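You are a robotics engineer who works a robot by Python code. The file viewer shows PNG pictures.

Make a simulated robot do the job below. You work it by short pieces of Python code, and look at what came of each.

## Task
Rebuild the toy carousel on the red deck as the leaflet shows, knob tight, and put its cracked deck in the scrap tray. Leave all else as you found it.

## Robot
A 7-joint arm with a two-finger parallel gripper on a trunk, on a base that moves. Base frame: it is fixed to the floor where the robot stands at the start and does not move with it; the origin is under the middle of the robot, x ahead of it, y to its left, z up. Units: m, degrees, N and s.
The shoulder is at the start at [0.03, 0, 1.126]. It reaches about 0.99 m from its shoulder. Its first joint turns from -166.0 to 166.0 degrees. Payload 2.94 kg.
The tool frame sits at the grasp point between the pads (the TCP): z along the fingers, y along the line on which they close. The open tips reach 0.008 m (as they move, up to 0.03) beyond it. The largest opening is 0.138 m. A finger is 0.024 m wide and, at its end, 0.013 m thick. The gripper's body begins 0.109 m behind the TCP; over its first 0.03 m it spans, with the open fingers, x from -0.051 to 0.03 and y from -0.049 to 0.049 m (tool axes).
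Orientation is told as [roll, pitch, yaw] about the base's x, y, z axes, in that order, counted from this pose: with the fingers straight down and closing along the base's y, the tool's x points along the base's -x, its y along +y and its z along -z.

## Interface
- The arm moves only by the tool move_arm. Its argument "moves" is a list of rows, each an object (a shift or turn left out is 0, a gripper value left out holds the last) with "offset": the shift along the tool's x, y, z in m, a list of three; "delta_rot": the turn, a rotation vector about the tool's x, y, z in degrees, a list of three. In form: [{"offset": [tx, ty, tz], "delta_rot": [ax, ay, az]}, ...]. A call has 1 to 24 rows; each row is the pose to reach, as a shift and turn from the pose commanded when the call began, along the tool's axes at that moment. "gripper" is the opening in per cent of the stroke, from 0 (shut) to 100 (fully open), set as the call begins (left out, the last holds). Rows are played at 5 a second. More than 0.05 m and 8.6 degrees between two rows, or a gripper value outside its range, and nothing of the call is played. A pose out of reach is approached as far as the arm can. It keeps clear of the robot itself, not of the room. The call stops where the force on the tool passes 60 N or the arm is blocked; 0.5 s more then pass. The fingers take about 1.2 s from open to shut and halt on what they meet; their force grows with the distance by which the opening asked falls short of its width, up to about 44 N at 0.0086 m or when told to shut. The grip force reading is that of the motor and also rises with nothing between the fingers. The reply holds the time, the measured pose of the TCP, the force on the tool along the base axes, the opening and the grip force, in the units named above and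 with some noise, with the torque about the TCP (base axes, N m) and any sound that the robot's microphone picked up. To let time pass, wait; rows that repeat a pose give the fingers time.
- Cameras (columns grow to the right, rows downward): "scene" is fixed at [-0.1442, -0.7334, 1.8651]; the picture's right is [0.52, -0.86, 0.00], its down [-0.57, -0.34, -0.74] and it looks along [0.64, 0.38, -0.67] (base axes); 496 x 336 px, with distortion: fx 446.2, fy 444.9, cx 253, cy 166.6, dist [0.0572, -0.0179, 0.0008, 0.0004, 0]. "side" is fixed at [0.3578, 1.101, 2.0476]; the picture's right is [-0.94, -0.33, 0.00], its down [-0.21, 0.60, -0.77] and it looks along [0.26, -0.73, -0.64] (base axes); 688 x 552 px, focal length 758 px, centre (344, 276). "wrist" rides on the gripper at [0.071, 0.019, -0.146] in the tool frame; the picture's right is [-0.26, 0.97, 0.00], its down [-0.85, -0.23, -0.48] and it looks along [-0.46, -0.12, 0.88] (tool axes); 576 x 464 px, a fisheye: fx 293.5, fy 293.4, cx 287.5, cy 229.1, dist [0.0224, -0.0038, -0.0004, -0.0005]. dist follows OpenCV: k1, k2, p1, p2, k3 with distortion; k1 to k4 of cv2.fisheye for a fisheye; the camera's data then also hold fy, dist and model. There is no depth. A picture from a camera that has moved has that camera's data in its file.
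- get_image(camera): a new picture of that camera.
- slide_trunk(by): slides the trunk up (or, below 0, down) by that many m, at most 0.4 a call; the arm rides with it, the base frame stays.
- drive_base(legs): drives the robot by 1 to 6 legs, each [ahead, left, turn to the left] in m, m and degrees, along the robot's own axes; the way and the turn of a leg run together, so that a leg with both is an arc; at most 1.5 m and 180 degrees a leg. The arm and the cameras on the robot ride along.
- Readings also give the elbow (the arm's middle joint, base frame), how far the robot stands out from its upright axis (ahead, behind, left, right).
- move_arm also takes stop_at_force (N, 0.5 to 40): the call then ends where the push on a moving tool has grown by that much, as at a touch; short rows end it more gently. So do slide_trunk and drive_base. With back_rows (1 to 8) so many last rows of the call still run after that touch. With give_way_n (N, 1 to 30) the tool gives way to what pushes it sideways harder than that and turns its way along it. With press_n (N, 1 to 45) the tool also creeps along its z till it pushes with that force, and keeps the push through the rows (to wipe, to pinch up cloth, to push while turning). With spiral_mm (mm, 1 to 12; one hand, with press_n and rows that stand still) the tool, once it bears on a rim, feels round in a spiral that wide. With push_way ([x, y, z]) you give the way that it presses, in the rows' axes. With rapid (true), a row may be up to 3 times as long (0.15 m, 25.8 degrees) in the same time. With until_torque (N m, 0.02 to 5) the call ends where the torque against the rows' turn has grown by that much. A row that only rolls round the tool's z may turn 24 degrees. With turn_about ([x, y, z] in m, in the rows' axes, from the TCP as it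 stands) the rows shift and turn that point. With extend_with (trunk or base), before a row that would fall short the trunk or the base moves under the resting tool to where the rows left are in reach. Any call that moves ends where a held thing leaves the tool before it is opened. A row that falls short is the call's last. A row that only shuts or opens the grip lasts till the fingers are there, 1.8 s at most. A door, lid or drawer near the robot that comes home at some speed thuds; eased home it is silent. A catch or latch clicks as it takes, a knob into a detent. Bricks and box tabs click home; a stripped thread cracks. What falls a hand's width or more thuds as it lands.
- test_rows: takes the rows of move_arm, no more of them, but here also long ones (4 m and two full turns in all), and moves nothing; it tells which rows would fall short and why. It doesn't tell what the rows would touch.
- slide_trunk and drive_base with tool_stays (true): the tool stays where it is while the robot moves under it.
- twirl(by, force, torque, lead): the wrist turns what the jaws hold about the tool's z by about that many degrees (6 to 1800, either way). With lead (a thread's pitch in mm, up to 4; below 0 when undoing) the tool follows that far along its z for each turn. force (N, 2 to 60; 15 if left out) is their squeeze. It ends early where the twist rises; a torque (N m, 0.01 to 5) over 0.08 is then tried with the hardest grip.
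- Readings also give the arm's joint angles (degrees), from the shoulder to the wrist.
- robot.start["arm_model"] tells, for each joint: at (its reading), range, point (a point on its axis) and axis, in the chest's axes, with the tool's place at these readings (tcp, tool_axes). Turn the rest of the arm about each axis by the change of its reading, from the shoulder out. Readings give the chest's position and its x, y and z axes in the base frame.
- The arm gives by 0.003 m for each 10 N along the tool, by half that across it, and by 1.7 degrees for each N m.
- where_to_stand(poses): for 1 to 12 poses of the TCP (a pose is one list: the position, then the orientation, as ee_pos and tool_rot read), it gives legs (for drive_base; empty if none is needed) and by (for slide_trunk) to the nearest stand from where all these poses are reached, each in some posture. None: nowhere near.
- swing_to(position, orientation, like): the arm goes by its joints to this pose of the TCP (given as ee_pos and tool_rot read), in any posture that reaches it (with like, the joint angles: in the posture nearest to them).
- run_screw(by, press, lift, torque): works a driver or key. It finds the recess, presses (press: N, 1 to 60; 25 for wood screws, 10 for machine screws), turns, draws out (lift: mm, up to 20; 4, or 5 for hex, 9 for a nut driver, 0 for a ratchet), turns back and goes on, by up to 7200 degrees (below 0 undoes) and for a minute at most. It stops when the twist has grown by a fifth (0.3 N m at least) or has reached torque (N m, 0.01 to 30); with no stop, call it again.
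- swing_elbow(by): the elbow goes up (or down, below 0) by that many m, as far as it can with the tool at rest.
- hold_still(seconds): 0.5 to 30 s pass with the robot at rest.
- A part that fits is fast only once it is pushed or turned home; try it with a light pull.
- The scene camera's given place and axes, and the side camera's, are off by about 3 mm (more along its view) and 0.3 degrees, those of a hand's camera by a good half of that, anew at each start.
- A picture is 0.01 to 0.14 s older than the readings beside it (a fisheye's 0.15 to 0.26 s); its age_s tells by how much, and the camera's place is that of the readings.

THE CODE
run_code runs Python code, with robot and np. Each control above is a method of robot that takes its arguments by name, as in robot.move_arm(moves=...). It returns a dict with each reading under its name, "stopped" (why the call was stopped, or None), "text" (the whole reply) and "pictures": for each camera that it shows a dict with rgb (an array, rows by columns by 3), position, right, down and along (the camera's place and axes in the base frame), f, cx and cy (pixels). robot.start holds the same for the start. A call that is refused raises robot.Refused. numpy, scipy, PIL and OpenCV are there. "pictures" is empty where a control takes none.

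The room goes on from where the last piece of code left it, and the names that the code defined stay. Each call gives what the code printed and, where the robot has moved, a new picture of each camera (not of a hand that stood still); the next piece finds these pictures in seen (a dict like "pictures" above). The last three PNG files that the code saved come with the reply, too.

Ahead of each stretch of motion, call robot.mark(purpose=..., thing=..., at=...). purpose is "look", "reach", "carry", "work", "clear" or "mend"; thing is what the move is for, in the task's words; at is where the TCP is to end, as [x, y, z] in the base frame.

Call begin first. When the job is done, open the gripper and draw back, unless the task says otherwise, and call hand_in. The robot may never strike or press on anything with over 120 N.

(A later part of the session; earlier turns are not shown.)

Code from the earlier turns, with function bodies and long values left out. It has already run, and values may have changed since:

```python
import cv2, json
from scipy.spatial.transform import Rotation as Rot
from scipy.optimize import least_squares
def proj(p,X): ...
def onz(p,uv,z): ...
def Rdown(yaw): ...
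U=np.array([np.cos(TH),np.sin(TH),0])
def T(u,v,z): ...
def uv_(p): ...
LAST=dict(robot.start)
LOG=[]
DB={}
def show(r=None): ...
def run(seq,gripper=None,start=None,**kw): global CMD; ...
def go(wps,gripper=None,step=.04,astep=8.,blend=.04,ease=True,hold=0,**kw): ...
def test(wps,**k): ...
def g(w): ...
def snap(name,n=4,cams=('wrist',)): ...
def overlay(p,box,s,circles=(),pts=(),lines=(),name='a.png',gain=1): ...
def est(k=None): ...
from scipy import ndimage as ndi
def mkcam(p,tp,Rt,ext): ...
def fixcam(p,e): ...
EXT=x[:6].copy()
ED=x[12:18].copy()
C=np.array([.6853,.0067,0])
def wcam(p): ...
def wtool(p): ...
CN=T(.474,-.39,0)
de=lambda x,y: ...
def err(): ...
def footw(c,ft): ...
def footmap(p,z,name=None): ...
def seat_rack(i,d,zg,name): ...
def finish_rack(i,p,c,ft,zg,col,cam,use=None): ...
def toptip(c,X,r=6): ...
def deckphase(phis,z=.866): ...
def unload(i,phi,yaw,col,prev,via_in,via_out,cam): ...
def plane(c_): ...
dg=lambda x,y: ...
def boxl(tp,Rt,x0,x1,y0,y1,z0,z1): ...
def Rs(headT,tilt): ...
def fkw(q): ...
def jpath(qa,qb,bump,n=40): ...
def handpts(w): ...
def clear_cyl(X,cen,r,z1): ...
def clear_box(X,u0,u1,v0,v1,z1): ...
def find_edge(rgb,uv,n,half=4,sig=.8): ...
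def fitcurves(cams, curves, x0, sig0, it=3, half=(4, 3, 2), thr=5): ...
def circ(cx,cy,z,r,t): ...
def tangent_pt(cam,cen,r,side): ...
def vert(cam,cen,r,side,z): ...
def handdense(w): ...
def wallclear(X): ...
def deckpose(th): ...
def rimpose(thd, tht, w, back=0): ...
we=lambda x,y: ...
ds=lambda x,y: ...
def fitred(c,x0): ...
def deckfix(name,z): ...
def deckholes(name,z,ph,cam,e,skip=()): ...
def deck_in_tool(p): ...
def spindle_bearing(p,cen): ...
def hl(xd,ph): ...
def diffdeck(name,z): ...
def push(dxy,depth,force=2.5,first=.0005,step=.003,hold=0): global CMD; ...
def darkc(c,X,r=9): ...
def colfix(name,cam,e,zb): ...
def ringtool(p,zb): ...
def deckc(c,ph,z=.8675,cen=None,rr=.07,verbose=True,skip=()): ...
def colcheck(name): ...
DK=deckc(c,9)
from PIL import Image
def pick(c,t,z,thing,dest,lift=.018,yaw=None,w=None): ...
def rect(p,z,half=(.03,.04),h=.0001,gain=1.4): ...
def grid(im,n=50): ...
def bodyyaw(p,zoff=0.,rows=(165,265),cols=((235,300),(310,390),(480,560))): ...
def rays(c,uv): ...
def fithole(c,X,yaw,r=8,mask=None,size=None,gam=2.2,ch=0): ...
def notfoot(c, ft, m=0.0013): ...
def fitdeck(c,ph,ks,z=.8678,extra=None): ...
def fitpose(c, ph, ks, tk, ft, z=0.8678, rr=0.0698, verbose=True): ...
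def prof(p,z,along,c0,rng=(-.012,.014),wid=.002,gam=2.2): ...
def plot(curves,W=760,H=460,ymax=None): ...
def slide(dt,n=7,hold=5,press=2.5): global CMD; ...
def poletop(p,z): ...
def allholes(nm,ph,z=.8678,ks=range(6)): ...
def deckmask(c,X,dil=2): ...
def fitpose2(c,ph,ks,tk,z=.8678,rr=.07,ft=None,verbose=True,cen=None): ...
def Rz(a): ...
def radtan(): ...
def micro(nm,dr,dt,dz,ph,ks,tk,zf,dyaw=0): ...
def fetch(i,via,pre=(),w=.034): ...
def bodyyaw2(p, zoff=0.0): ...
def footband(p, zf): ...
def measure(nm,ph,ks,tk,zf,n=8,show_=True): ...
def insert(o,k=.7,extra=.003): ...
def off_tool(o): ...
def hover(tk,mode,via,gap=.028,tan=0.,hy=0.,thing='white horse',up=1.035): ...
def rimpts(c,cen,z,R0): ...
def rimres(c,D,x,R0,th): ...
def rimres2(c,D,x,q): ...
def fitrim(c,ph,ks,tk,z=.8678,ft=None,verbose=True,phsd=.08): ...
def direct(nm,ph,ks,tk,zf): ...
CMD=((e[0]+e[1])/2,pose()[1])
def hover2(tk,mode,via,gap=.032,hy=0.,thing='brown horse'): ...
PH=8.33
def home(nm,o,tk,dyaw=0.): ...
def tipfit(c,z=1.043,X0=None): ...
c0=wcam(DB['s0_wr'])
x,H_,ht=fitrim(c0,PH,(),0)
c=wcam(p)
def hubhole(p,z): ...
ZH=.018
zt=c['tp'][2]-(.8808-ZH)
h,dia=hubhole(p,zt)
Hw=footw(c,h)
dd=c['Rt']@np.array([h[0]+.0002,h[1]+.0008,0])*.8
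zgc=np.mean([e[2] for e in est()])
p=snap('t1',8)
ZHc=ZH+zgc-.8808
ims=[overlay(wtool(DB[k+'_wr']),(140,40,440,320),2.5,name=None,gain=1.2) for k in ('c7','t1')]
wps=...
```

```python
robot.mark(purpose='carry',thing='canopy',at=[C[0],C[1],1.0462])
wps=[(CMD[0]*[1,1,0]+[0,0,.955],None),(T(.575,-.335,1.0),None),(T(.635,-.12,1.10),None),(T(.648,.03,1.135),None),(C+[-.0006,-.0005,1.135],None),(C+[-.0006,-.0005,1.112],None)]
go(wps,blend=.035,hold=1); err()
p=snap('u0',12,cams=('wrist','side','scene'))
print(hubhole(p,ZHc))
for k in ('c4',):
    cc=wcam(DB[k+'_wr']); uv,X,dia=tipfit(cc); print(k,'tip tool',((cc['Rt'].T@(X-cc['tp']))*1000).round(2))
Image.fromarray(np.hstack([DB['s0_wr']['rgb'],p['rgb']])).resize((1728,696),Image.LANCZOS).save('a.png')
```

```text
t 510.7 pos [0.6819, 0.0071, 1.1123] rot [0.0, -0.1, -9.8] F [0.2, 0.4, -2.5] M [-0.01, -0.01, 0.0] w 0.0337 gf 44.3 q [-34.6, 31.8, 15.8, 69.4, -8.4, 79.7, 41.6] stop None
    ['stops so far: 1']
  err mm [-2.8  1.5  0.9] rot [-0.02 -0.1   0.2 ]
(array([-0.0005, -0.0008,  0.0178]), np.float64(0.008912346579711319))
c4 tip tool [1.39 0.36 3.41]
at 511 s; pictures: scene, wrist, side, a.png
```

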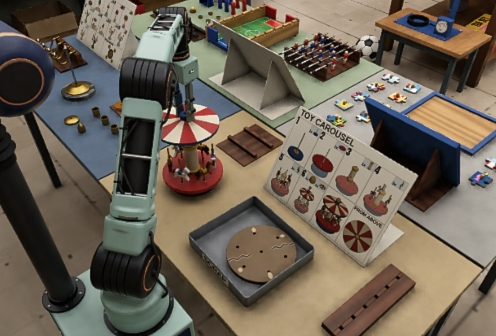

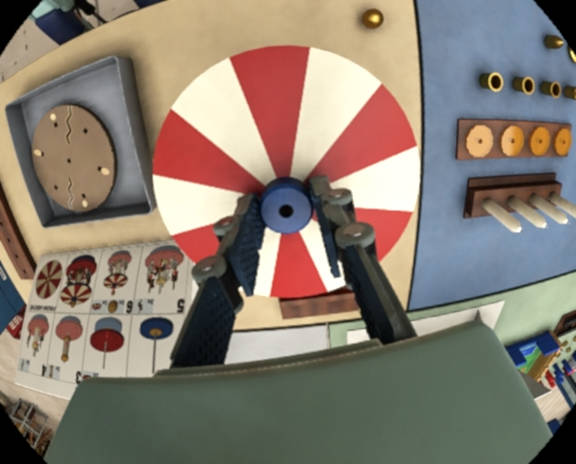

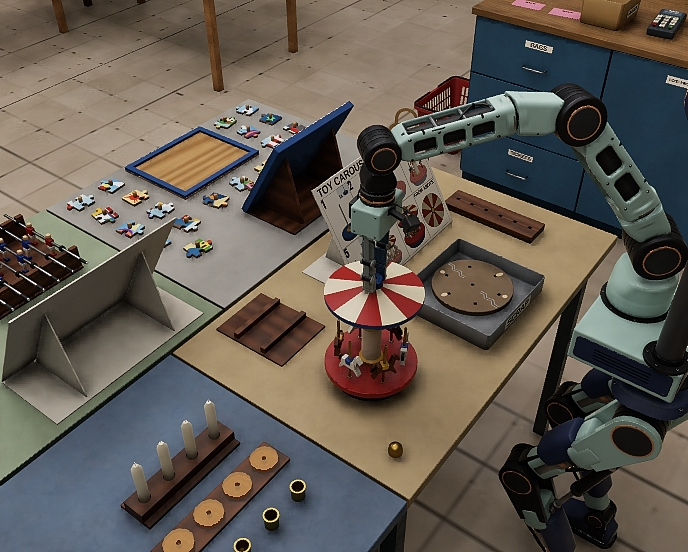

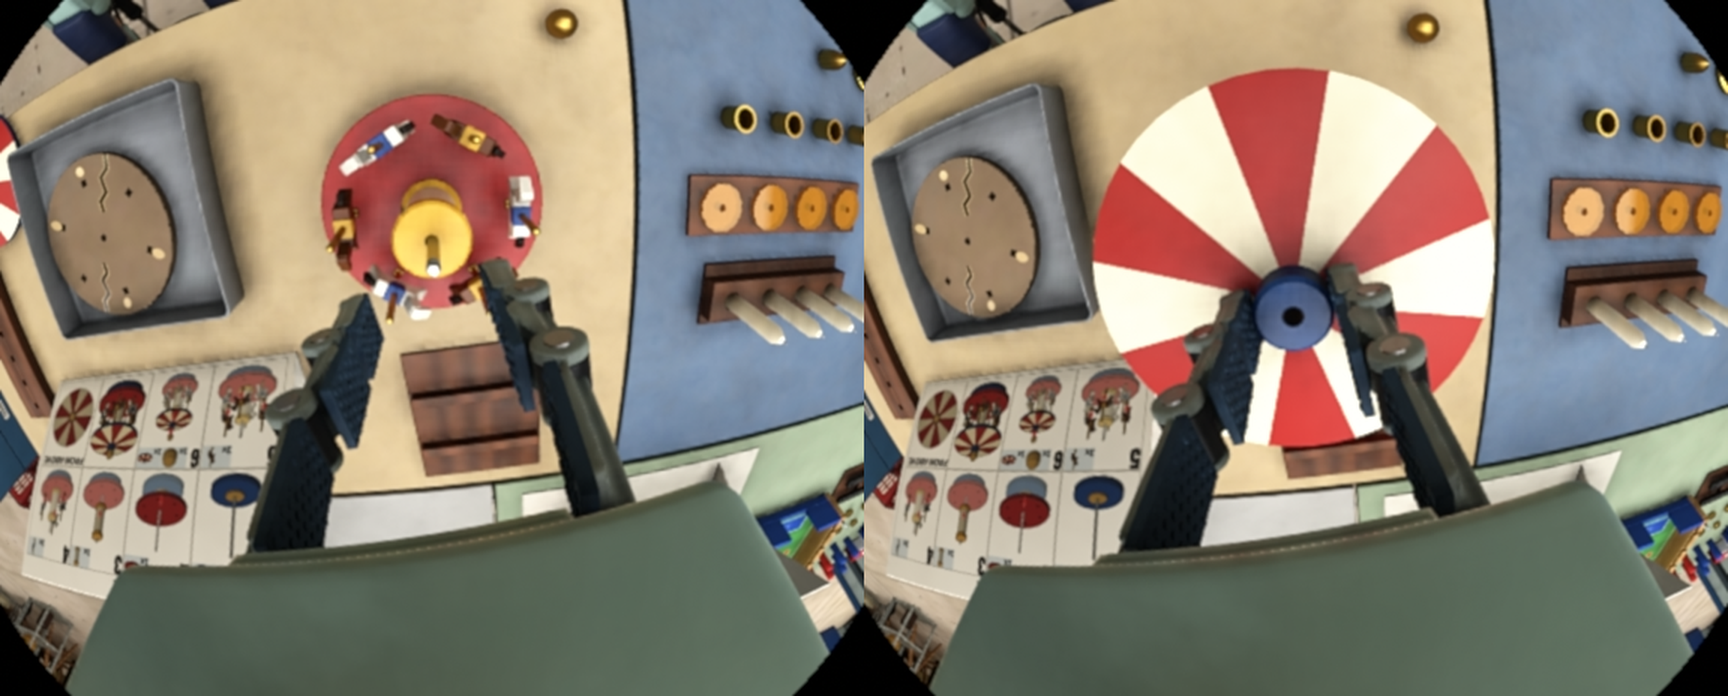

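```python
ims=[overlay(fixcam(DB['u0_si'],ED),(315,250,435,350),8,[(.6825,.0071,1.0575,.105,60)],name=None,gain=1.2),overlay(fixcam(DB['s0_si'],ED),(360,288,390,313),32,[(C[0],C[1],1.042,.003,12),(C[0],C[1],1.03,.004,12)],name=None,gain=1.2)]
Image.fromarray(np.hstack(ims)).save('a.png')
```

```text
at 511 s; pictures: a.png
```

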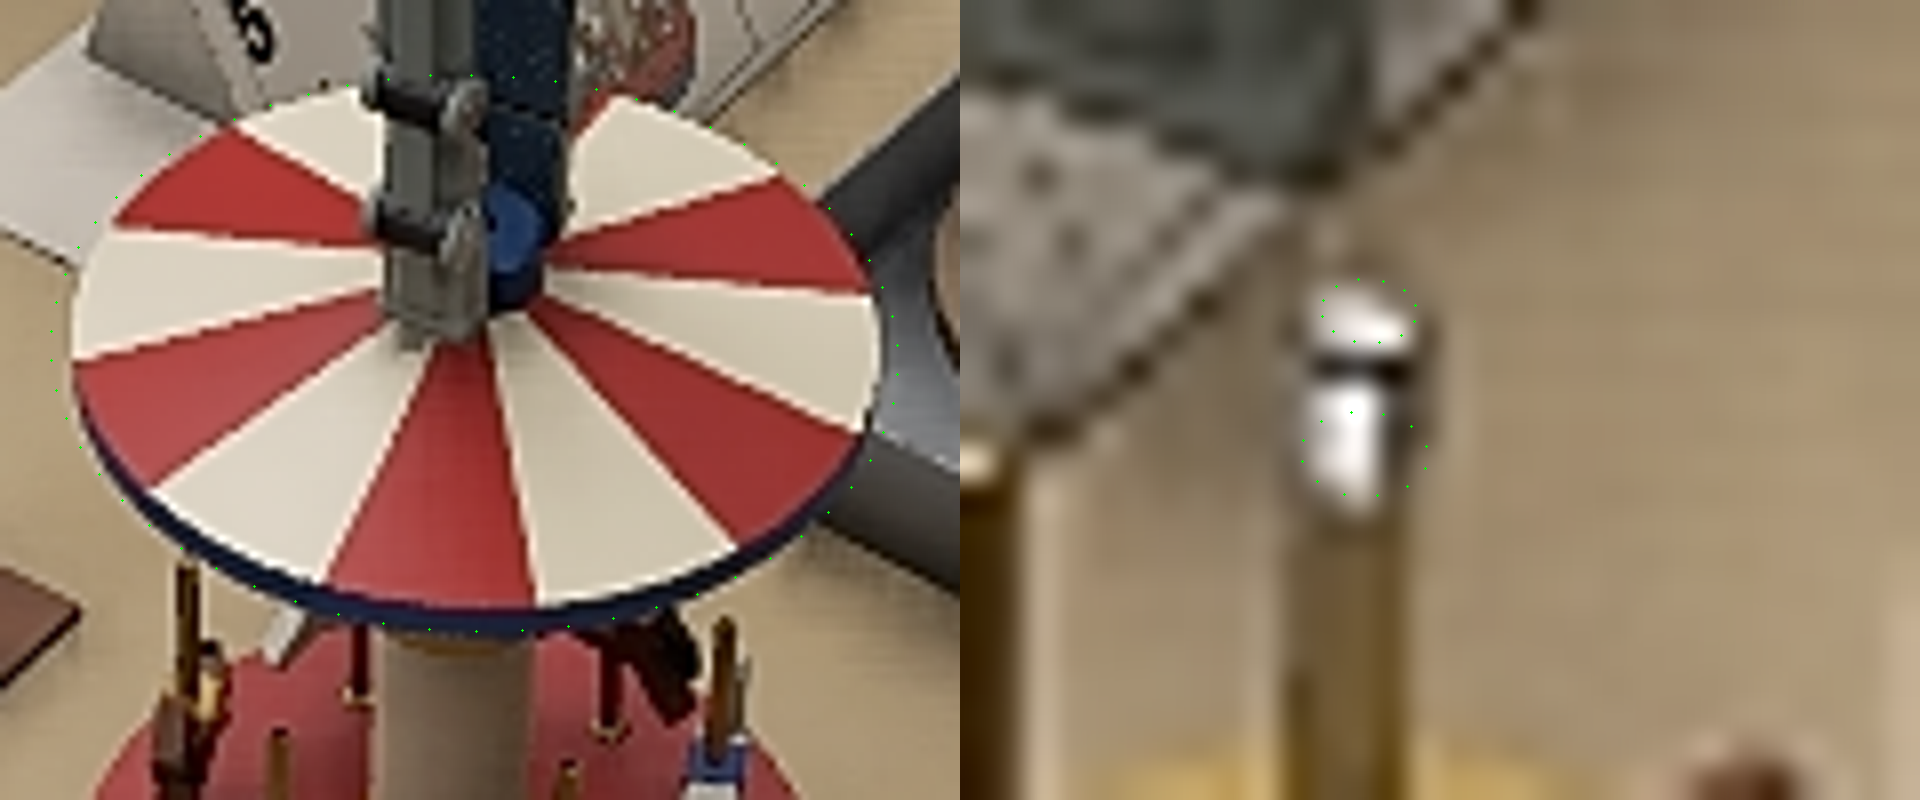

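```python
def canside(nm,x0):
    cc=fixcam(DB[nm+'_si'],ED)
    cur=[('c',lambda x,t:circ(x[0],x[1],x[2],x[3],np.degrees(t)),np.radians(np.arange(0,360,2.)))]
    x,sd,M,rms=fitcurves({'c':cc},cur,list(x0)+[.1],np.array([.005,.0005,.005,.002]),it=4,half=(2.5,1.5,1.2),thr=12)
    return cc,x,sd,rms
def canwrist(p):
    w=wtool(p)
    def f(x,t):
        R_=Rot.from_rotvec([x[3],x[4],0]).as_matrix(); return x[:3]+R_@np.array([.1*np.cos(t),.1*np.sin(t),0])
    x,sd,M,rms=fitcurves({'c':w},[('c',f,np.radians(np.r_[-135:136:1.5]))],[-.0005,-.0008,.054,0,0],np.array([.003,.003,.005,.02,.02]),it=4,half=(5,3,2,2),thr=4)
    return x,sd,rms
for k in ('c4','c5','c7','t1','u0'):
    x,sd,rms=canwrist(DB[k+'_wr']); print(k,(x[:3]*1000).round(2),np.degrees(x[3:]).round(2),(sd*1000).round(2),round(rms,2))
def relpose(p0,p1,mask=None):
    # the camera of p1 in the world frame of p0, from the still surroundings
    c0=wcam(p0); c1=wcam(p1); g0=cv2.cvtColor(p0['rgb'],cv2.COLOR_RGB2GRAY); g1=cv2.cvtColor(p1['rgb'],cv2.COLOR_RGB2GRAY)
    g1=np.clip(g1.astype(float)*np.median(g0[mask>0]/np.maximum(g1[mask>0],1.)),0,255).astype(np.uint8)
    q0=cv2.goodFeaturesToTrack(g0,300,.01,6,mask=mask,blockSize=5)[:,0]; D=rays(c0,q0); o=np.array(c0['position'])
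    P=o+D*((.825-o[2])/D[:,2])[:,None]
    # points on the leaning leaflet lie on its plane
    for i in range(len(P)):
        u,v,_=uv_(P[i])
        if u>.79 and -.55<v<.12 and q0[i,0]<215: 
            n=U*np.sin(np.radians(62))-np.array([0,0,np.cos(np.radians(62))]); P[i]=o+D[i]*((T(.79,0,.82)-o)@n)/(D[i]@n)
    q1=proj(c1,P).astype(np.float32)
    q1,st,er=cv2.calcOpticalFlowPyrLK(g0,g1,q0.astype(np.float32),q1.copy(),winSize=(13,13),maxLevel=1,flags=cv2.OPTFLOW_USE_INITIAL_FLOW,criteria=(3,50,.001))
    k=(st[:,0]>0)&(er[:,0]<9); P,q1=P[k],q1[k]
    def cam(x):
        Rt=Rot.from_rotvec(x[3:]).as_matrix()@c1['Rt']; q=mkcam(p1,c1['tp']+x[:3],Rt,EXT); q['tp']=c1['tp']+x[:3]; q['Rt']=Rt; return q
    s=least_squares(lambda x:np.r_[((proj(cam(x),P)-q1)/.1).ravel(),x[:3]/.001,x[3:]/.002],np.zeros(6),loss='soft_l1',x_scale=.001)
    print('  relpose n',len(P),'med px',np.median(np.abs(s.fun[:-6])*.1).round(3),'d mm',(s.x[:3]*1000).round(2),'deg',np.degrees(s.x[3:]).round(3))
    return cam(s.x)
MASK=np.zeros((464,576),np.uint8)
cv2.fillPoly(MASK,[np.array(a,np.int32) for a in ([(22,100),(125,48),(142,60),(142,215),(60,232)],[(35,262),(160,245),(172,285),(160,355),(30,372)],[(435,55),(555,55),(570,235),(440,235)],[(355,5),(395,5),(395,35),(355,35)],[(275,308),(360,305),(360,328),(275,332)],[(432,290),(490,280),(490,305),(432,312)])],255)
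TIP0=np.array([.6850,.0055,1.042])
def canoff(nm):
    p=DB[nm+'_wr']; c1=relpose(DB['s0_wr'],p,MASK); x,sd,rms=canwrist(p)
    R_=Rot.from_rotvec([x[3],x[4],0]).as_matrix(); hb=footw(c1,x[:3]+R_@[0,0,.063-.0543]); d=TIP0-hb
    print('  tip - hole mm',(d*1000).round(2),'canopy tilt',np.degrees((c1['Rt']@R_[:,2])[:2]).round(2)); return d,c1
d,c1=canoff('u0')
cc,xs,sd,rms=canside('u0',[.6825,.0071,1.0575]); print('side',xs.round(5),(sd*1000).round(2),rms)
cs0=fixcam(DB['s0_si'],ED); rt=np.cross([0,0,1.],C-np.array(cs0['position'])*[1,1,0]); rt/=np.linalg.norm(rt)
cur=[('c',lambda x,t,s=s:vert(cs0,(C+x[0]*rt)[:2],x[1],s,t),np.arange(.995,1.028,.002)) for s in(-1,1)]
xsp,sd,M,rms=fitcurves({'c':cs0},cur,[0,.004],np.array([.003,.001]),half=(1.6,1.3,1.3),thr=3); print('spindle lateral',xsp*1000,sd*1000,'canopy lateral',(np.r_[xs[:2],0]-C)@rt*1000,'dir',rt,'wrist says',d@rt*1000)
```

```text
c4 [ 0.   -0.56 50.92] [-0.26  0.75] [0.07 0.08 0.07 1.85 2.76] 0.93
c5 [ 0.04 -0.54 50.88] [-0.26  0.75] [0.07 0.09 0.08 1.89 2.82] 0.98
c7 [-0.04 -0.38 50.91] [0.03 0.48] [0.08 0.08 0.07 1.8  2.88] 0.85
t1 [ 0.07 -0.41 50.07] [0.17 0.61] [0.07 0.08 0.07 1.76 2.82] 0.92
u0 [-0.28 -0.52 49.71] [-0.08  1.41] [0.07 0.09 0.09 1.89 2.97] 1.17
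  relpose n 248 med px 0.103 d mm [ 0.64 -0.1  -0.37] deg [-0.059  0.015  0.035]
  tip - hole mm [  2.1   -1.66 -11.8 ] canopy tilt [-1.32  0.26]
side [0.6824 0.0071 1.0606 0.1001] [0.17 0.5  0.46 0.08] 0.4602087247278415
spindle lateral [0.6644 4.1022] [0.1165 0.1159] canopy lateral -2.720302958419895 dir [ 0.9582  0.286  -0.    ] wrist says 1.5377217042108984
at 511 s; pictures: none, as the robot has not moved
```

```python
def circfit(cc,x0,sig,ts,thr=8,half=(2.5,1.5,1.2)):
    return fitcurves({'c':cc},[('c',lambda x,t:circ(x[0],x[1],x[2],x[3],np.degrees(t)),np.radians(ts))],list(x0),np.array(sig),it=4,half=half,thr=thr)
lat=lambda x:round(float((np.r_[x[:2],0]-C)@rt*1000),2)
x,sd,M,rms=circfit(cs0,[DK[0],DK[1],.866,.1005],[.004,.0005,.003,.002],np.r_[-75:15:2.,195:285:2.]); print('side deck',x.round(4),lat(x),(sd*1000).round(2),rms)
x,sd,M,rms=circfit(cs0,[C[0],C[1],.983,.026],[.004,.0005,.003,.002],np.r_[-80:15:4.,195:280:4.]); print('side coltop',x.round(4),lat(x),(sd*1000).round(2),rms)
x,sd,M,rms=circfit(c0,[C[0],C[1],.983,.026],[.004,.004,.0003,.002],np.r_[0:360:4.],half=(3,2,2)); print('wrist coltop',x.round(4),lat(x),(sd*1000).round(2),rms)
print('wrist deck',lat(np.array([.6844,.0051])),'wrist tip',lat(TIP0))
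for nm in [k for k in DB if k.endswith('_si') and k[0] in 'dfg']:
    cc=fixcam(DB[nm],ED); im=cc['rgb'].astype(float).mean(2); out=[]
    for z in np.arange(.93,1.026,.003):
        s=np.arange(-.011,.0111,.0002); uv=proj(cc,C+s[:,None]*rt+[0,0,z]); pr=ndi.map_coordinates(im,[uv[:,1],uv[:,0]],order=1)
        bg=np.linspace(pr[:8].mean(),pr[-8:].mean(),len(s)); w=np.clip(bg-pr-4,0,None)
        if w.max()>20: out.append((z,(w*s).sum()/w.sum()*1000))
    if len(out)>15: out=np.array(out); print(nm,len(out),np.median(out[:,1]).round(2),out[:,1].std().round(2),np.polyfit(out[:,0]-1.04,out[:,1],1).round(2))
for nm,z in (('c1',1.0345-.04),('c5',1.021),('c6',0)):
    if z:
        cc_,x_,sd,rms=canside(nm,[C[0],C[1],z]); print(nm,x_.round(4),lat(x_),rms, DB[nm+'_si']['tcp'][0], lat(DB[nm+'_si']['tcp'][0]))
```

```text
side deck [0.6851 0.0067 0.8647 0.1004] -0.19 [0.2  0.5  0.63 0.21] 0.656512948660449
side coltop [0.685  0.0067 0.9819 0.0256] -0.25 [0.22 0.5  0.62 0.25] 0.25558968999906084
wrist coltop [0.6846 0.005  0.983  0.0255] -1.13 [0.09 0.07 0.3  0.05] 1.0726468220363958
wrist deck -1.32 wrist tip -0.63
d1_si 31 0.23 0.89 [22.24  1.29]
d2_si 31 0.24 0.93 [23.41  1.38]
d4_si 30 0.15 0.65 [12.42  0.73]
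d6_si 32 0.25 0.22 [6.73 0.72]
d7_si 32 0.27 0.22 [6.65 0.72]
f5_si 32 0.26 0.22 [6.85 0.7 ]
f6_si 32 0.25 0.29 [8.52 0.78]
f8_si 32 0.23 0.34 [10.49  0.87]
g4_si 31 0.23 0.26 [7.86 0.73]
g5_si 31 0.2 0.26 [7.33 0.67]
g6_si 21 0.06 0.13 [3.49 0.32]
g7_si 17 1.45 4.94 [-190.8    -7.82]
c1 [0.6855 0.0067 0.9949 0.1001] 0.19 0.40683643494260696 [0.6821 0.0092 1.0988] -2.35
c5 [0.6858 0.0067 1.0207 0.1001] 0.48 0.47412345542173223 [0.6857 0.0083 1.0727] 0.84
at 511 s; pictures: none, as the robot has not moved
```

```python
go([(CMD[0]+[.0024,-.0013,-.0035],None)],ease=False,hold=2); err()
def canboth(nm):
    p=snap(nm,12,cams=('wrist','side')); d,c1=canoff(nm); z=np.mean([e[2] for e in est()])
    cc,xs,sd,rms=canside(nm,[C[0]-d[0],C[1]-d[1],z-.052]); ty=c1['Rt'][:,1]
    a=.35-lat(xs); b=(d*[1,1,0])@ty*1000; dd=np.linalg.solve(np.array([rt[:2],ty[:2]]),[a,b])
    print('  side to go',round(a,2),'(wrist',round(d@rt*1000,2),') wrist y to go',round(b,2),'-> world',dd.round(2),'z',round(z,4),'side z',xs[2].round(4)); return dd,d
dd,d=canboth('u1')
g0=cv2.cvtColor(DB['t1_wr']['rgb'],cv2.COLOR_RGB2GRAY); 
ims=[overlay(wtool(DB[k+'_wr']),(215,30,335,90),6,name=None) for k in ('t1','u1')]; Image.fromarray(np.vstack(ims)).save('a.png')
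```

```text
t 511.6 pos [0.6849, 0.0045, 1.1086] rot [0.0, -0.1, -9.8] F [0.5, -0.2, -2.0] M [0.0, -0.04, 0.0] w 0.0337 gf 43.6 q [-34.3, 32.3, 15.7, 69.3, -8.5, 79.4, 41.2] stop None
    ['mean force: [0.06, -0.17, -2.83]', 'stops so far: 1']
  err mm [-1.9  0.1  0.3] rot [-0.02 -0.1   0.2 ]
  relpose n 242 med px 0.098 d mm [ 0.25 -0.56  0.09] deg [-0.008  0.079  0.034]
  tip - hole mm [-0.92  1.41 -7.88] canopy tilt [-1.12  0.15]
  side to go 0.3 (wrist -0.48 ) wrist y to go 1.23 -> world [-0.06  1.26] z 1.1088 side z 1.0575
at 512 s; pictures: scene, wrist, side, a.png
```

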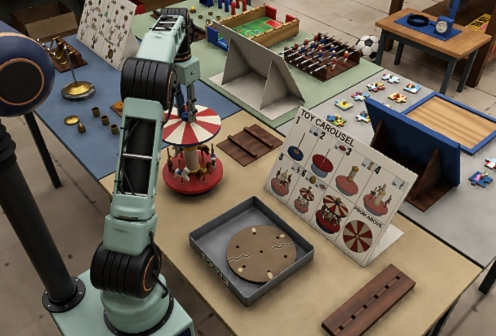

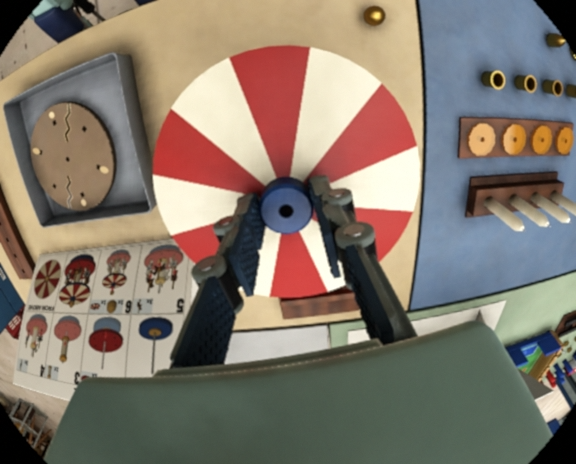

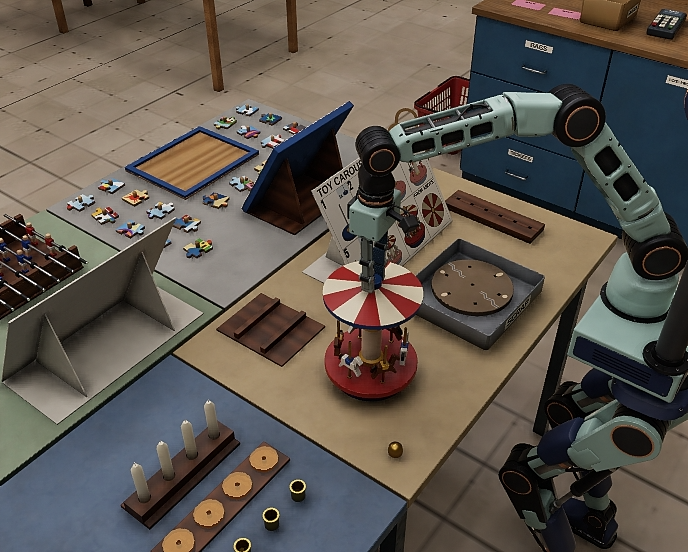

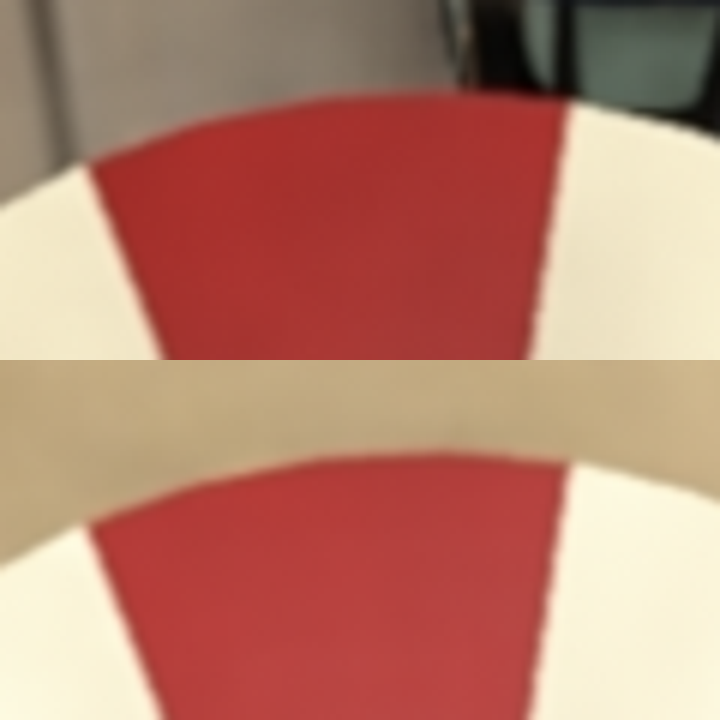

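```python
go([(CMD[0]+[-.0001,.0008,-.002],None)],ease=False,hold=2); err()
dd,d=canboth('u2')
```

```text
t 512.2 pos [0.6859, 0.0053, 1.1066] rot [0.0, -0.1, -9.8] F [0.4, 1.0, -2.8] M [-0.05, 0.02, -0.01] w 0.0337 gf 43.7 q [-34.3, 32.4, 15.7, 69.4, -8.5, 79.2, 41.2] stop None
    ['mean force: [0.26, -0.22, -2.18]', 'stops so far: 1']
  err mm [-1.2 -0.1  0.5] rot [-0.02 -0.1   0.2 ]
  relpose n 250 med px 0.094 d mm [ 0.12 -0.69  0.89] deg [-0.007  0.008  0.038]
  tip - hole mm [-1.01  1.21 -7.13] canopy tilt [-1.11  0.15]
  side to go 0.03 (wrist -0.63 ) wrist y to go 1.02 -> world [-0.29  1.08] z 1.107 side z 1.0562
at 512 s; pictures: scene, wrist, side
```

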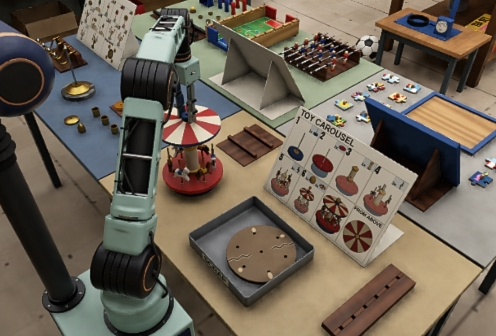

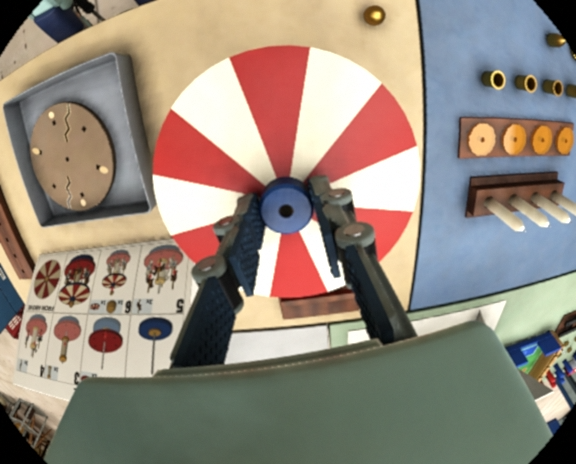

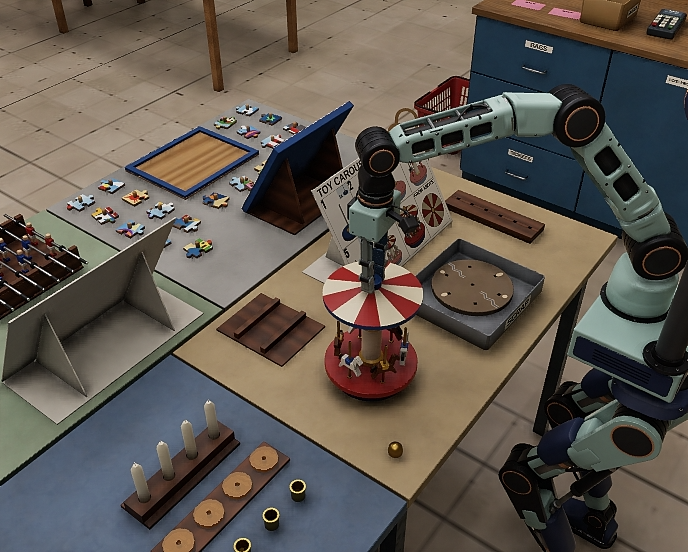

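```python
r=push((-.0004,.0006),.064,force=3.5,first=.0008,step=.004); err()
dd,d=canboth('u3') if CMD[0][2]>1.085 else (None,None)
```

```text
push: went 0.0477 stopped True pos [0.6849, 0.0054, 1.0589] F [0.0, -0.2, -2.9] M [0.02, -0.02, 0.01] w 0.0337 t 515.6 []
  err mm [-1.3 -1.   0.3] rot [0.  0.  0.3]
at 516 s; pictures: scene, wrist, side
```

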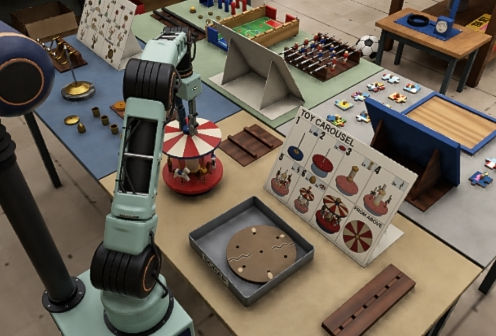

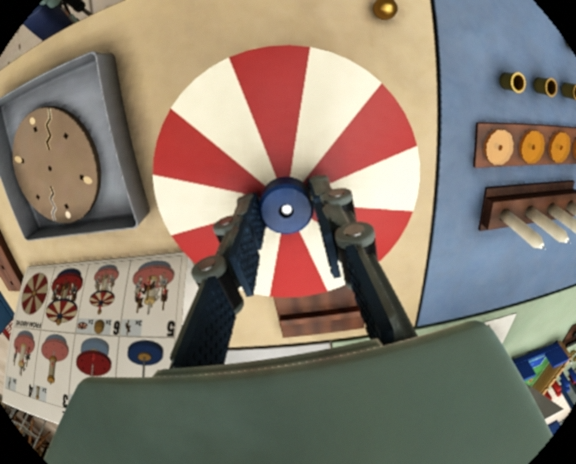

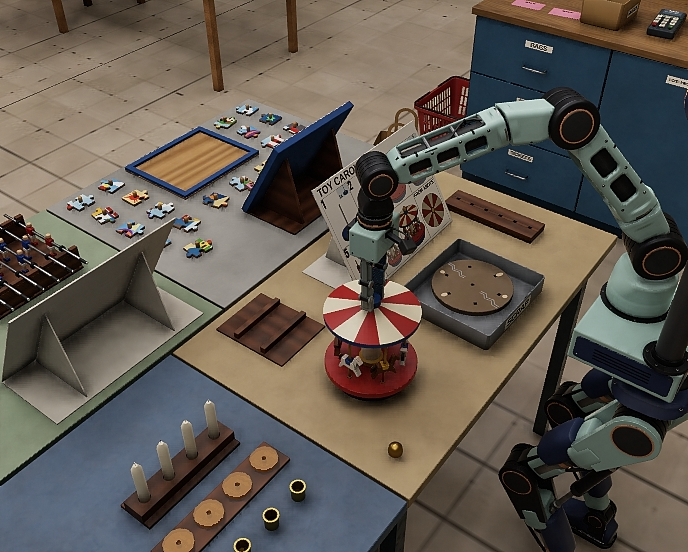

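```python
print(LAST['stopped'])
r=push((0,.0002),.016,force=4,first=.001,step=.003); err()
p=snap('u4',8,cams=('wrist','side'))
ims=[overlay(wtool(DB[k+'_wr']),(240,160,335,255),7,name=None,gain=1.2) for k in ('c4','u4')]; Image.fromarray(np.hstack(ims)).save('a.png')
```

```text
stopped in row 14: the force on the tool changed by as much as was asked; the commanded pose now lies on the row's line, as far along as the tool got
  push: went 0.0025 stopped True pos [0.6848, 0.0066, 1.0571] F [-0.8, 0.7, -2.9] M [0.0, 0.02, -0.02] w 0.0337 t 516.9 []
  err mm [-1.4 -0.4  0.1] rot [-0.02 -0.1   0.3 ]
at 517 s; pictures: scene, wrist, side, a.png
```

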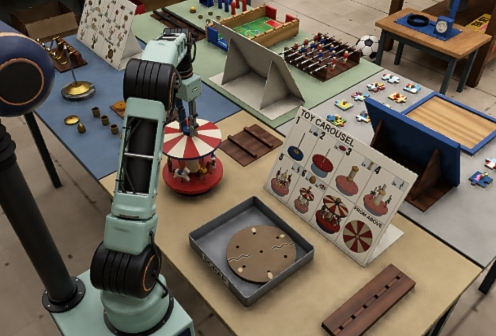

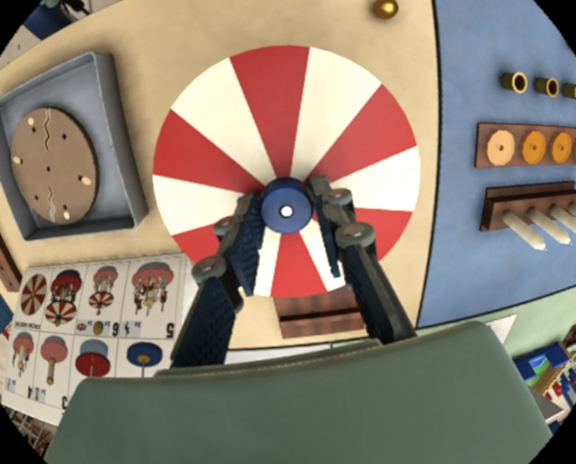

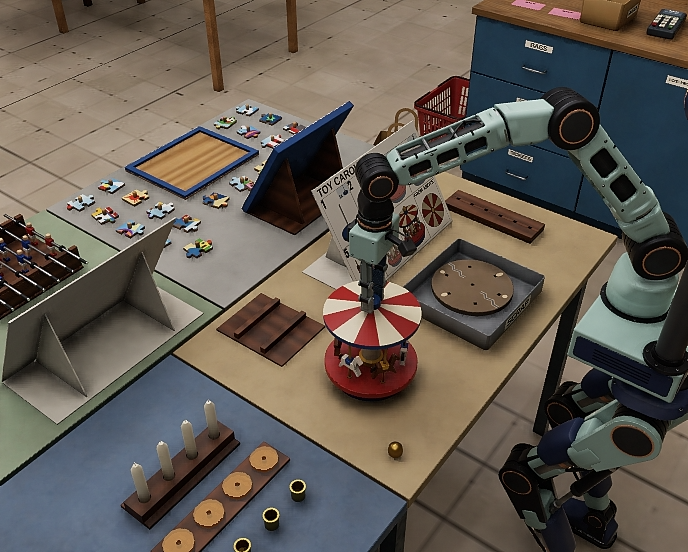

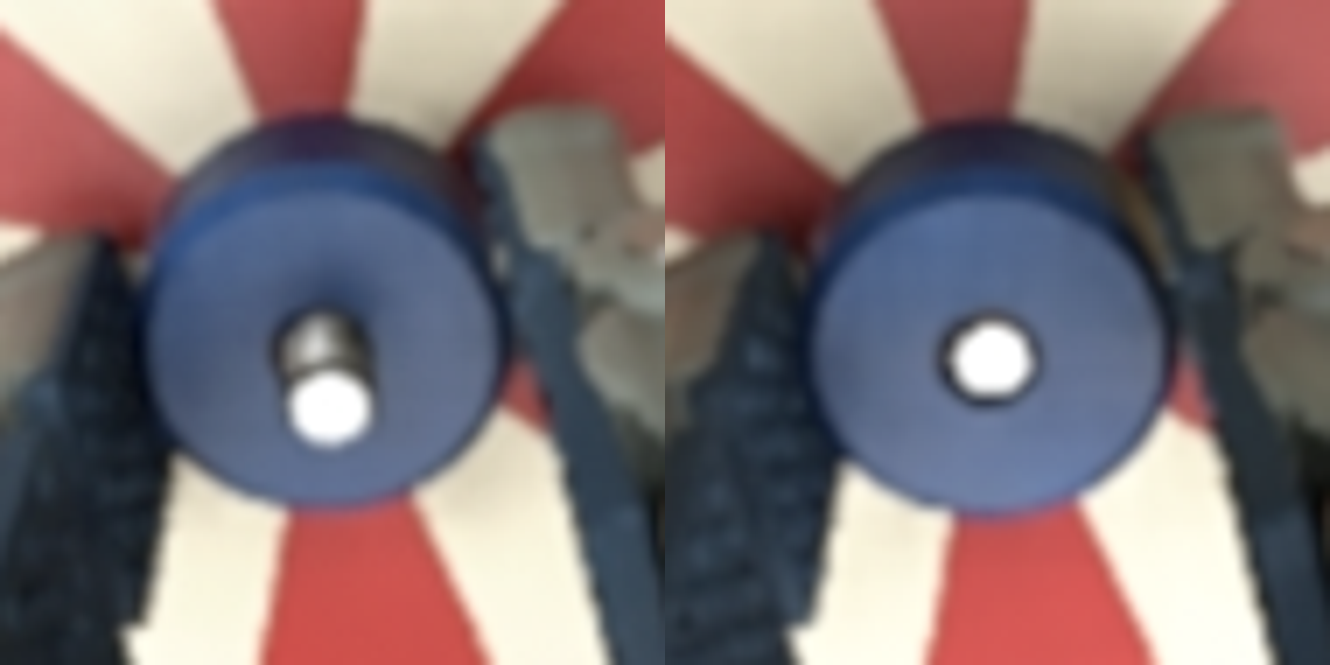

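```python
robot.mark(purpose='work',thing='canopy',at=[CMD[0][0],CMD[0][1],1.0462])
r=slide((0,.0003),n=2,hold=8,press=4)
p=snap('u5',8,cams=('wrist','side'))
ims=[overlay(wtool(DB[k+'_wr']),(240,160,335,255),7,name=None,gain=1.2) for k in ('c4','u5')]; Image.fromarray(np.hstack(ims)).save('a.png')
```

```text
slide: sank 0.0103 stop None [0.6859, 0.0055, 1.0459] F [-1.1, 0.0, 2.2] M [-0.01, 0.01, 0.01] t 519.0
time: 519.0
ee_pos: [0.6859, 0.0055, 1.0459]
tool_rot: [0.0, -0.1, -9.7]
force: [-1.1, 0.0, 2.2]
mean force: [-0.57, 0.35, -0.94]
moment: [-0.01, 0.01, 0.01]
grip_width: 0.0337
grip_force: 43.8
joint angles: [-34.3, 34.4, 15.0, 76.3, -9.0, 70.3, 41.9]
elbow: [0.3933, -0.1695, 1.4038]
joints allow a turn about the tool's z of: [170.0, -240.0]
trunk travel left (down, up): [-0.345, 0.109]
robot x, y, heading: [0.1506, -0.234, -17.6]
stands out: [0.493, 0.283, 0.446, 0.283]
chest position: [0.1466, -0.2366, 1.1252]
chest axes: [[0.9529, -0.3033, 0.0002], [0.3033, 0.9529, 0.0001], [-0.0002, -0.0001, 1.0]]
stops so far: 1
at 519 s; pictures: scene, wrist, side, a.png
```

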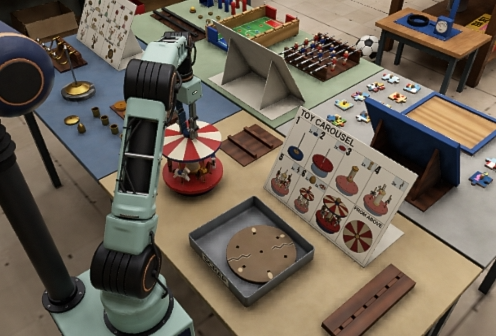

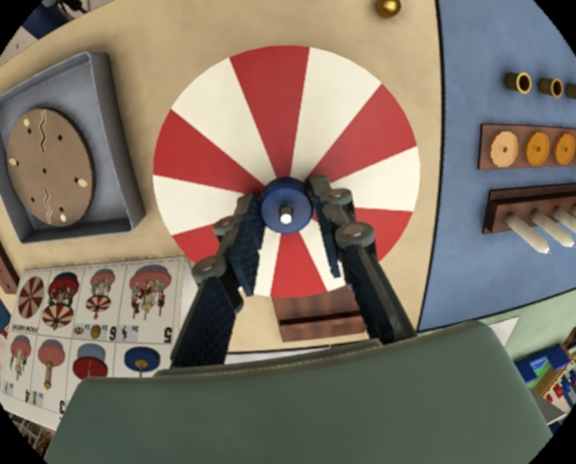

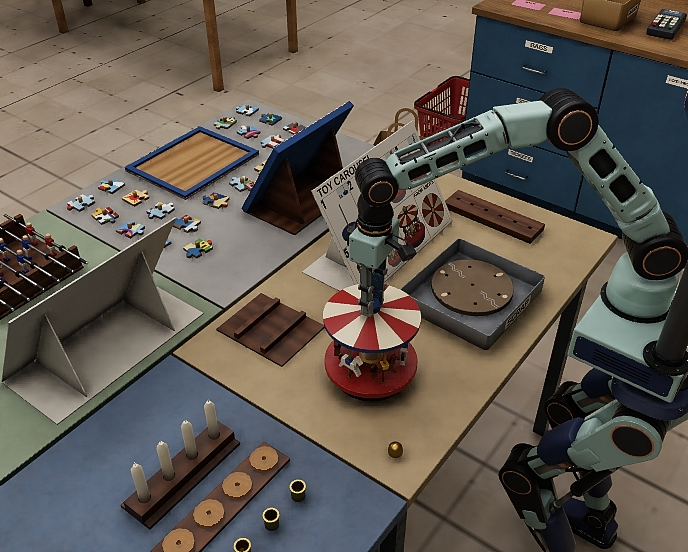

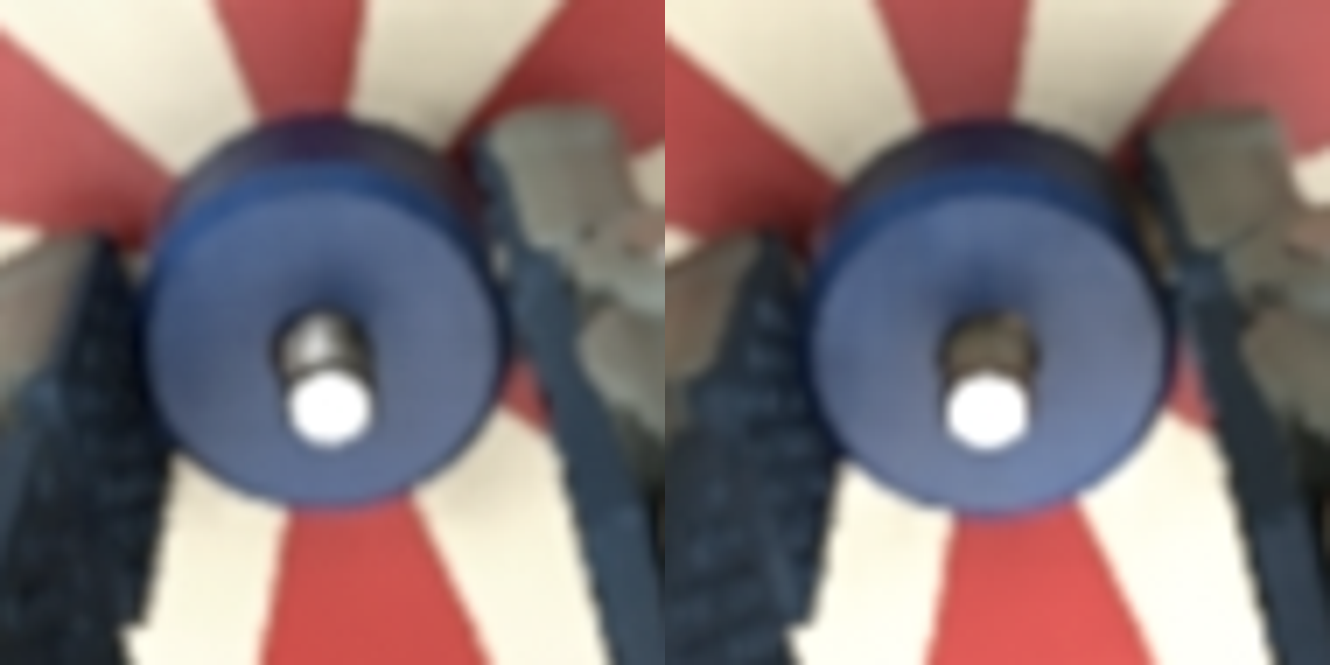

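```python
for l in LOG:
    if l['time']<124: print(l['time'],l['ee_pos'],l['tool_rot'],'q7',l['joint angles'][6],'w',l['grip_width'],'gf',l['grip_force'],'F',l['force'],'M',l['moment'],l['stopped'],{k:v for k,v in l.items() if k not in LOG[0] and k!='mean force'})
ks=['k1','k2','k3','k4','k5','k6','k7','k8','k9']
ims=[overlay(wtool(DB[k+'_wr']),(225,140,350,265),4,name=None,gain=1.2) for k in ks]
for k in ks: print(k,DB[k+'_wr']['tcp'][0],DB[k+'_wr']['w'])
Image.fromarray(np.vstack([np.hstack(ims[i:i+3]) for i in (0,3,6)])).save('a.png')
```

```text
2.6 [0.3166, -0.5427, 1.0813] [0.0, 0.0, -17.2] q7 -47.9 w 0.1379 gf 0.1 F [1.4, -0.1, 0.9] M [-0.02, 0.01, -0.01] None {}
7.4 [0.5998, -0.1108, 1.1364] [0.1, 0.1, -17.7] q7 36.9 w 0.0596 gf 0.1 F [0.9, -0.3, -0.5] M [0.03, -0.02, -0.01] None {"joints allow a turn about the tool's z of": [140.0, -210.0]}
8.9 [0.6844, 0.0023, 1.117] [0.1, 0.1, -17.6] q7 46.8 w 0.0596 gf 0.0 F [0.1, -0.6, -0.1] M [0.02, -0.01, 0.01] None {"joints allow a turn about the tool's z of": [140.0, -240.0]}
10.1 [0.6852, 0.0059, 1.0642] [0.1, 0.0, -17.7] q7 47.4 w 0.0443 gf 0.2 F [0.3, -0.8, -0.4] M [0.0, -0.03, 0.02] None {"joints allow a turn about the tool's z of": [140.0, -240.0]}
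10.8 [0.6868, 0.0066, 1.0661] [0.2, 0.0, -17.6] q7 47.3 w 0.0296 gf 43.6 F [0.9, 1.7, 0.0] M [0.06, -0.01, 0.0] None {"joints allow a turn about the tool's z of": [140.0, -240.0]}
13.7 [0.6853, 0.008, 1.065] [0.0, -0.3, 72.6] q7 -35.9 w 0.0291 gf 43.6 F [-2.0, 2.9, 0.9] M [0.13, 0.11, -0.03] None {"joints allow a turn about the tool's z of": [230.0, -150.0]}
85.7 [0.6858, 0.0052, 1.071] [0.9, -0.1, -157.7] q7 -156.4 w 0.0446 gf 0.1 F [0.3, -0.1, 0.0] M [0.02, 0.02, -0.01] None {'fingers rolled': -1030.0, 'strokes': 7}
113.0 [0.6855, 0.0075, 1.0753] [0.9, 0.1, -157.6] q7 -156.7 w 0.0292 gf 43.9 F [0.0, 0.2, -1.0] M [0.02, -0.03, 0.05] it has come off its thread and is still held {'fingers rolled': -360.0, 'strokes': 3}
116.3 [0.5732, 0.1908, 0.8747] [-0.1, 0.0, 172.1] q7 -103.2 w 0.0292 gf 43.9 F [-0.7, 0.0, -1.3] M [0.03, -0.01, 0.01] None {"joints allow a turn about the tool's z of": [330.0, -80.0]}
118.5 [0.5744, 0.1906, 0.8543] [-0.2, 0.0, 171.7] q7 -102.4 w 0.0292 gf 44.2 F [-0.3, 0.2, -0.3] M [-0.02, -0.03, -0.01] stopped in row 7: the force on the tool changed by as much as was asked; the commanded pose now lies on the row's line, as far along as the tool got {"joints allow a turn about the tool's z of": [330.0, -80.0], 'stopped in row 7': "the force on the tool changed by as much as was asked; the commanded pose now lies on the row's line, as far along as the tool got"}
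119.0 [0.5744, 0.1906, 0.8543] [-0.2, 0.0, 171.7] q7 -102.4 w 0.0484 gf 0.2 F [0.2, -0.5, 0.5] M [0.0, -0.01, 0.04] None {"joints allow a turn about the tool's z of": [330.0, -80.0]}
122.1 [0.6821, 0.0092, 1.0988] [0.0, -0.2, 94.7] q7 -59.2 w 0.0478 gf 0.1 F [-0.4, 0.0, 0.7] M [-0.01, 0.02, -0.01] None {"joints allow a turn about the tool's z of": [250.0, -130.0]}
122.6 [0.6819, 0.0092, 1.0988] [0.0, -0.1, 94.8] q7 -59.2 w 0.0478 gf 0.1 F [0.7, -0.5, -0.2] M [-0.01, 0.02, 0.0] None {}
123.8 [0.6895, 0.0043, 1.0477] [0.0, 0.1, 90.1] q7 -54.8 w 0.0478 gf 0.0 F [0.0, -0.2, -0.5] M [-0.01, -0.01, 0.01] None {"joints allow a turn about the tool's z of": [260.0, -140.0]}
k1 [ 0.5998 -0.1108  1.1364] 0.0596
k2 [0.6844 0.0023 1.117 ] 0.0596
k3 [0.6852 0.0059 1.0642] 0.0443
k4 [0.6868 0.0066 1.0661] 0.0296
k5 [0.6853 0.008  1.065 ] 0.0291
k6 [0.6858 0.0052 1.071 ] 0.0446
k7 [0.6855 0.0075 1.0753] 0.0292
k8 [0.5744 0.1906 0.8543] 0.0292
k9 [0.5744 0.1906 0.8543] 0.0484
at 519 s; pictures: a.png
```

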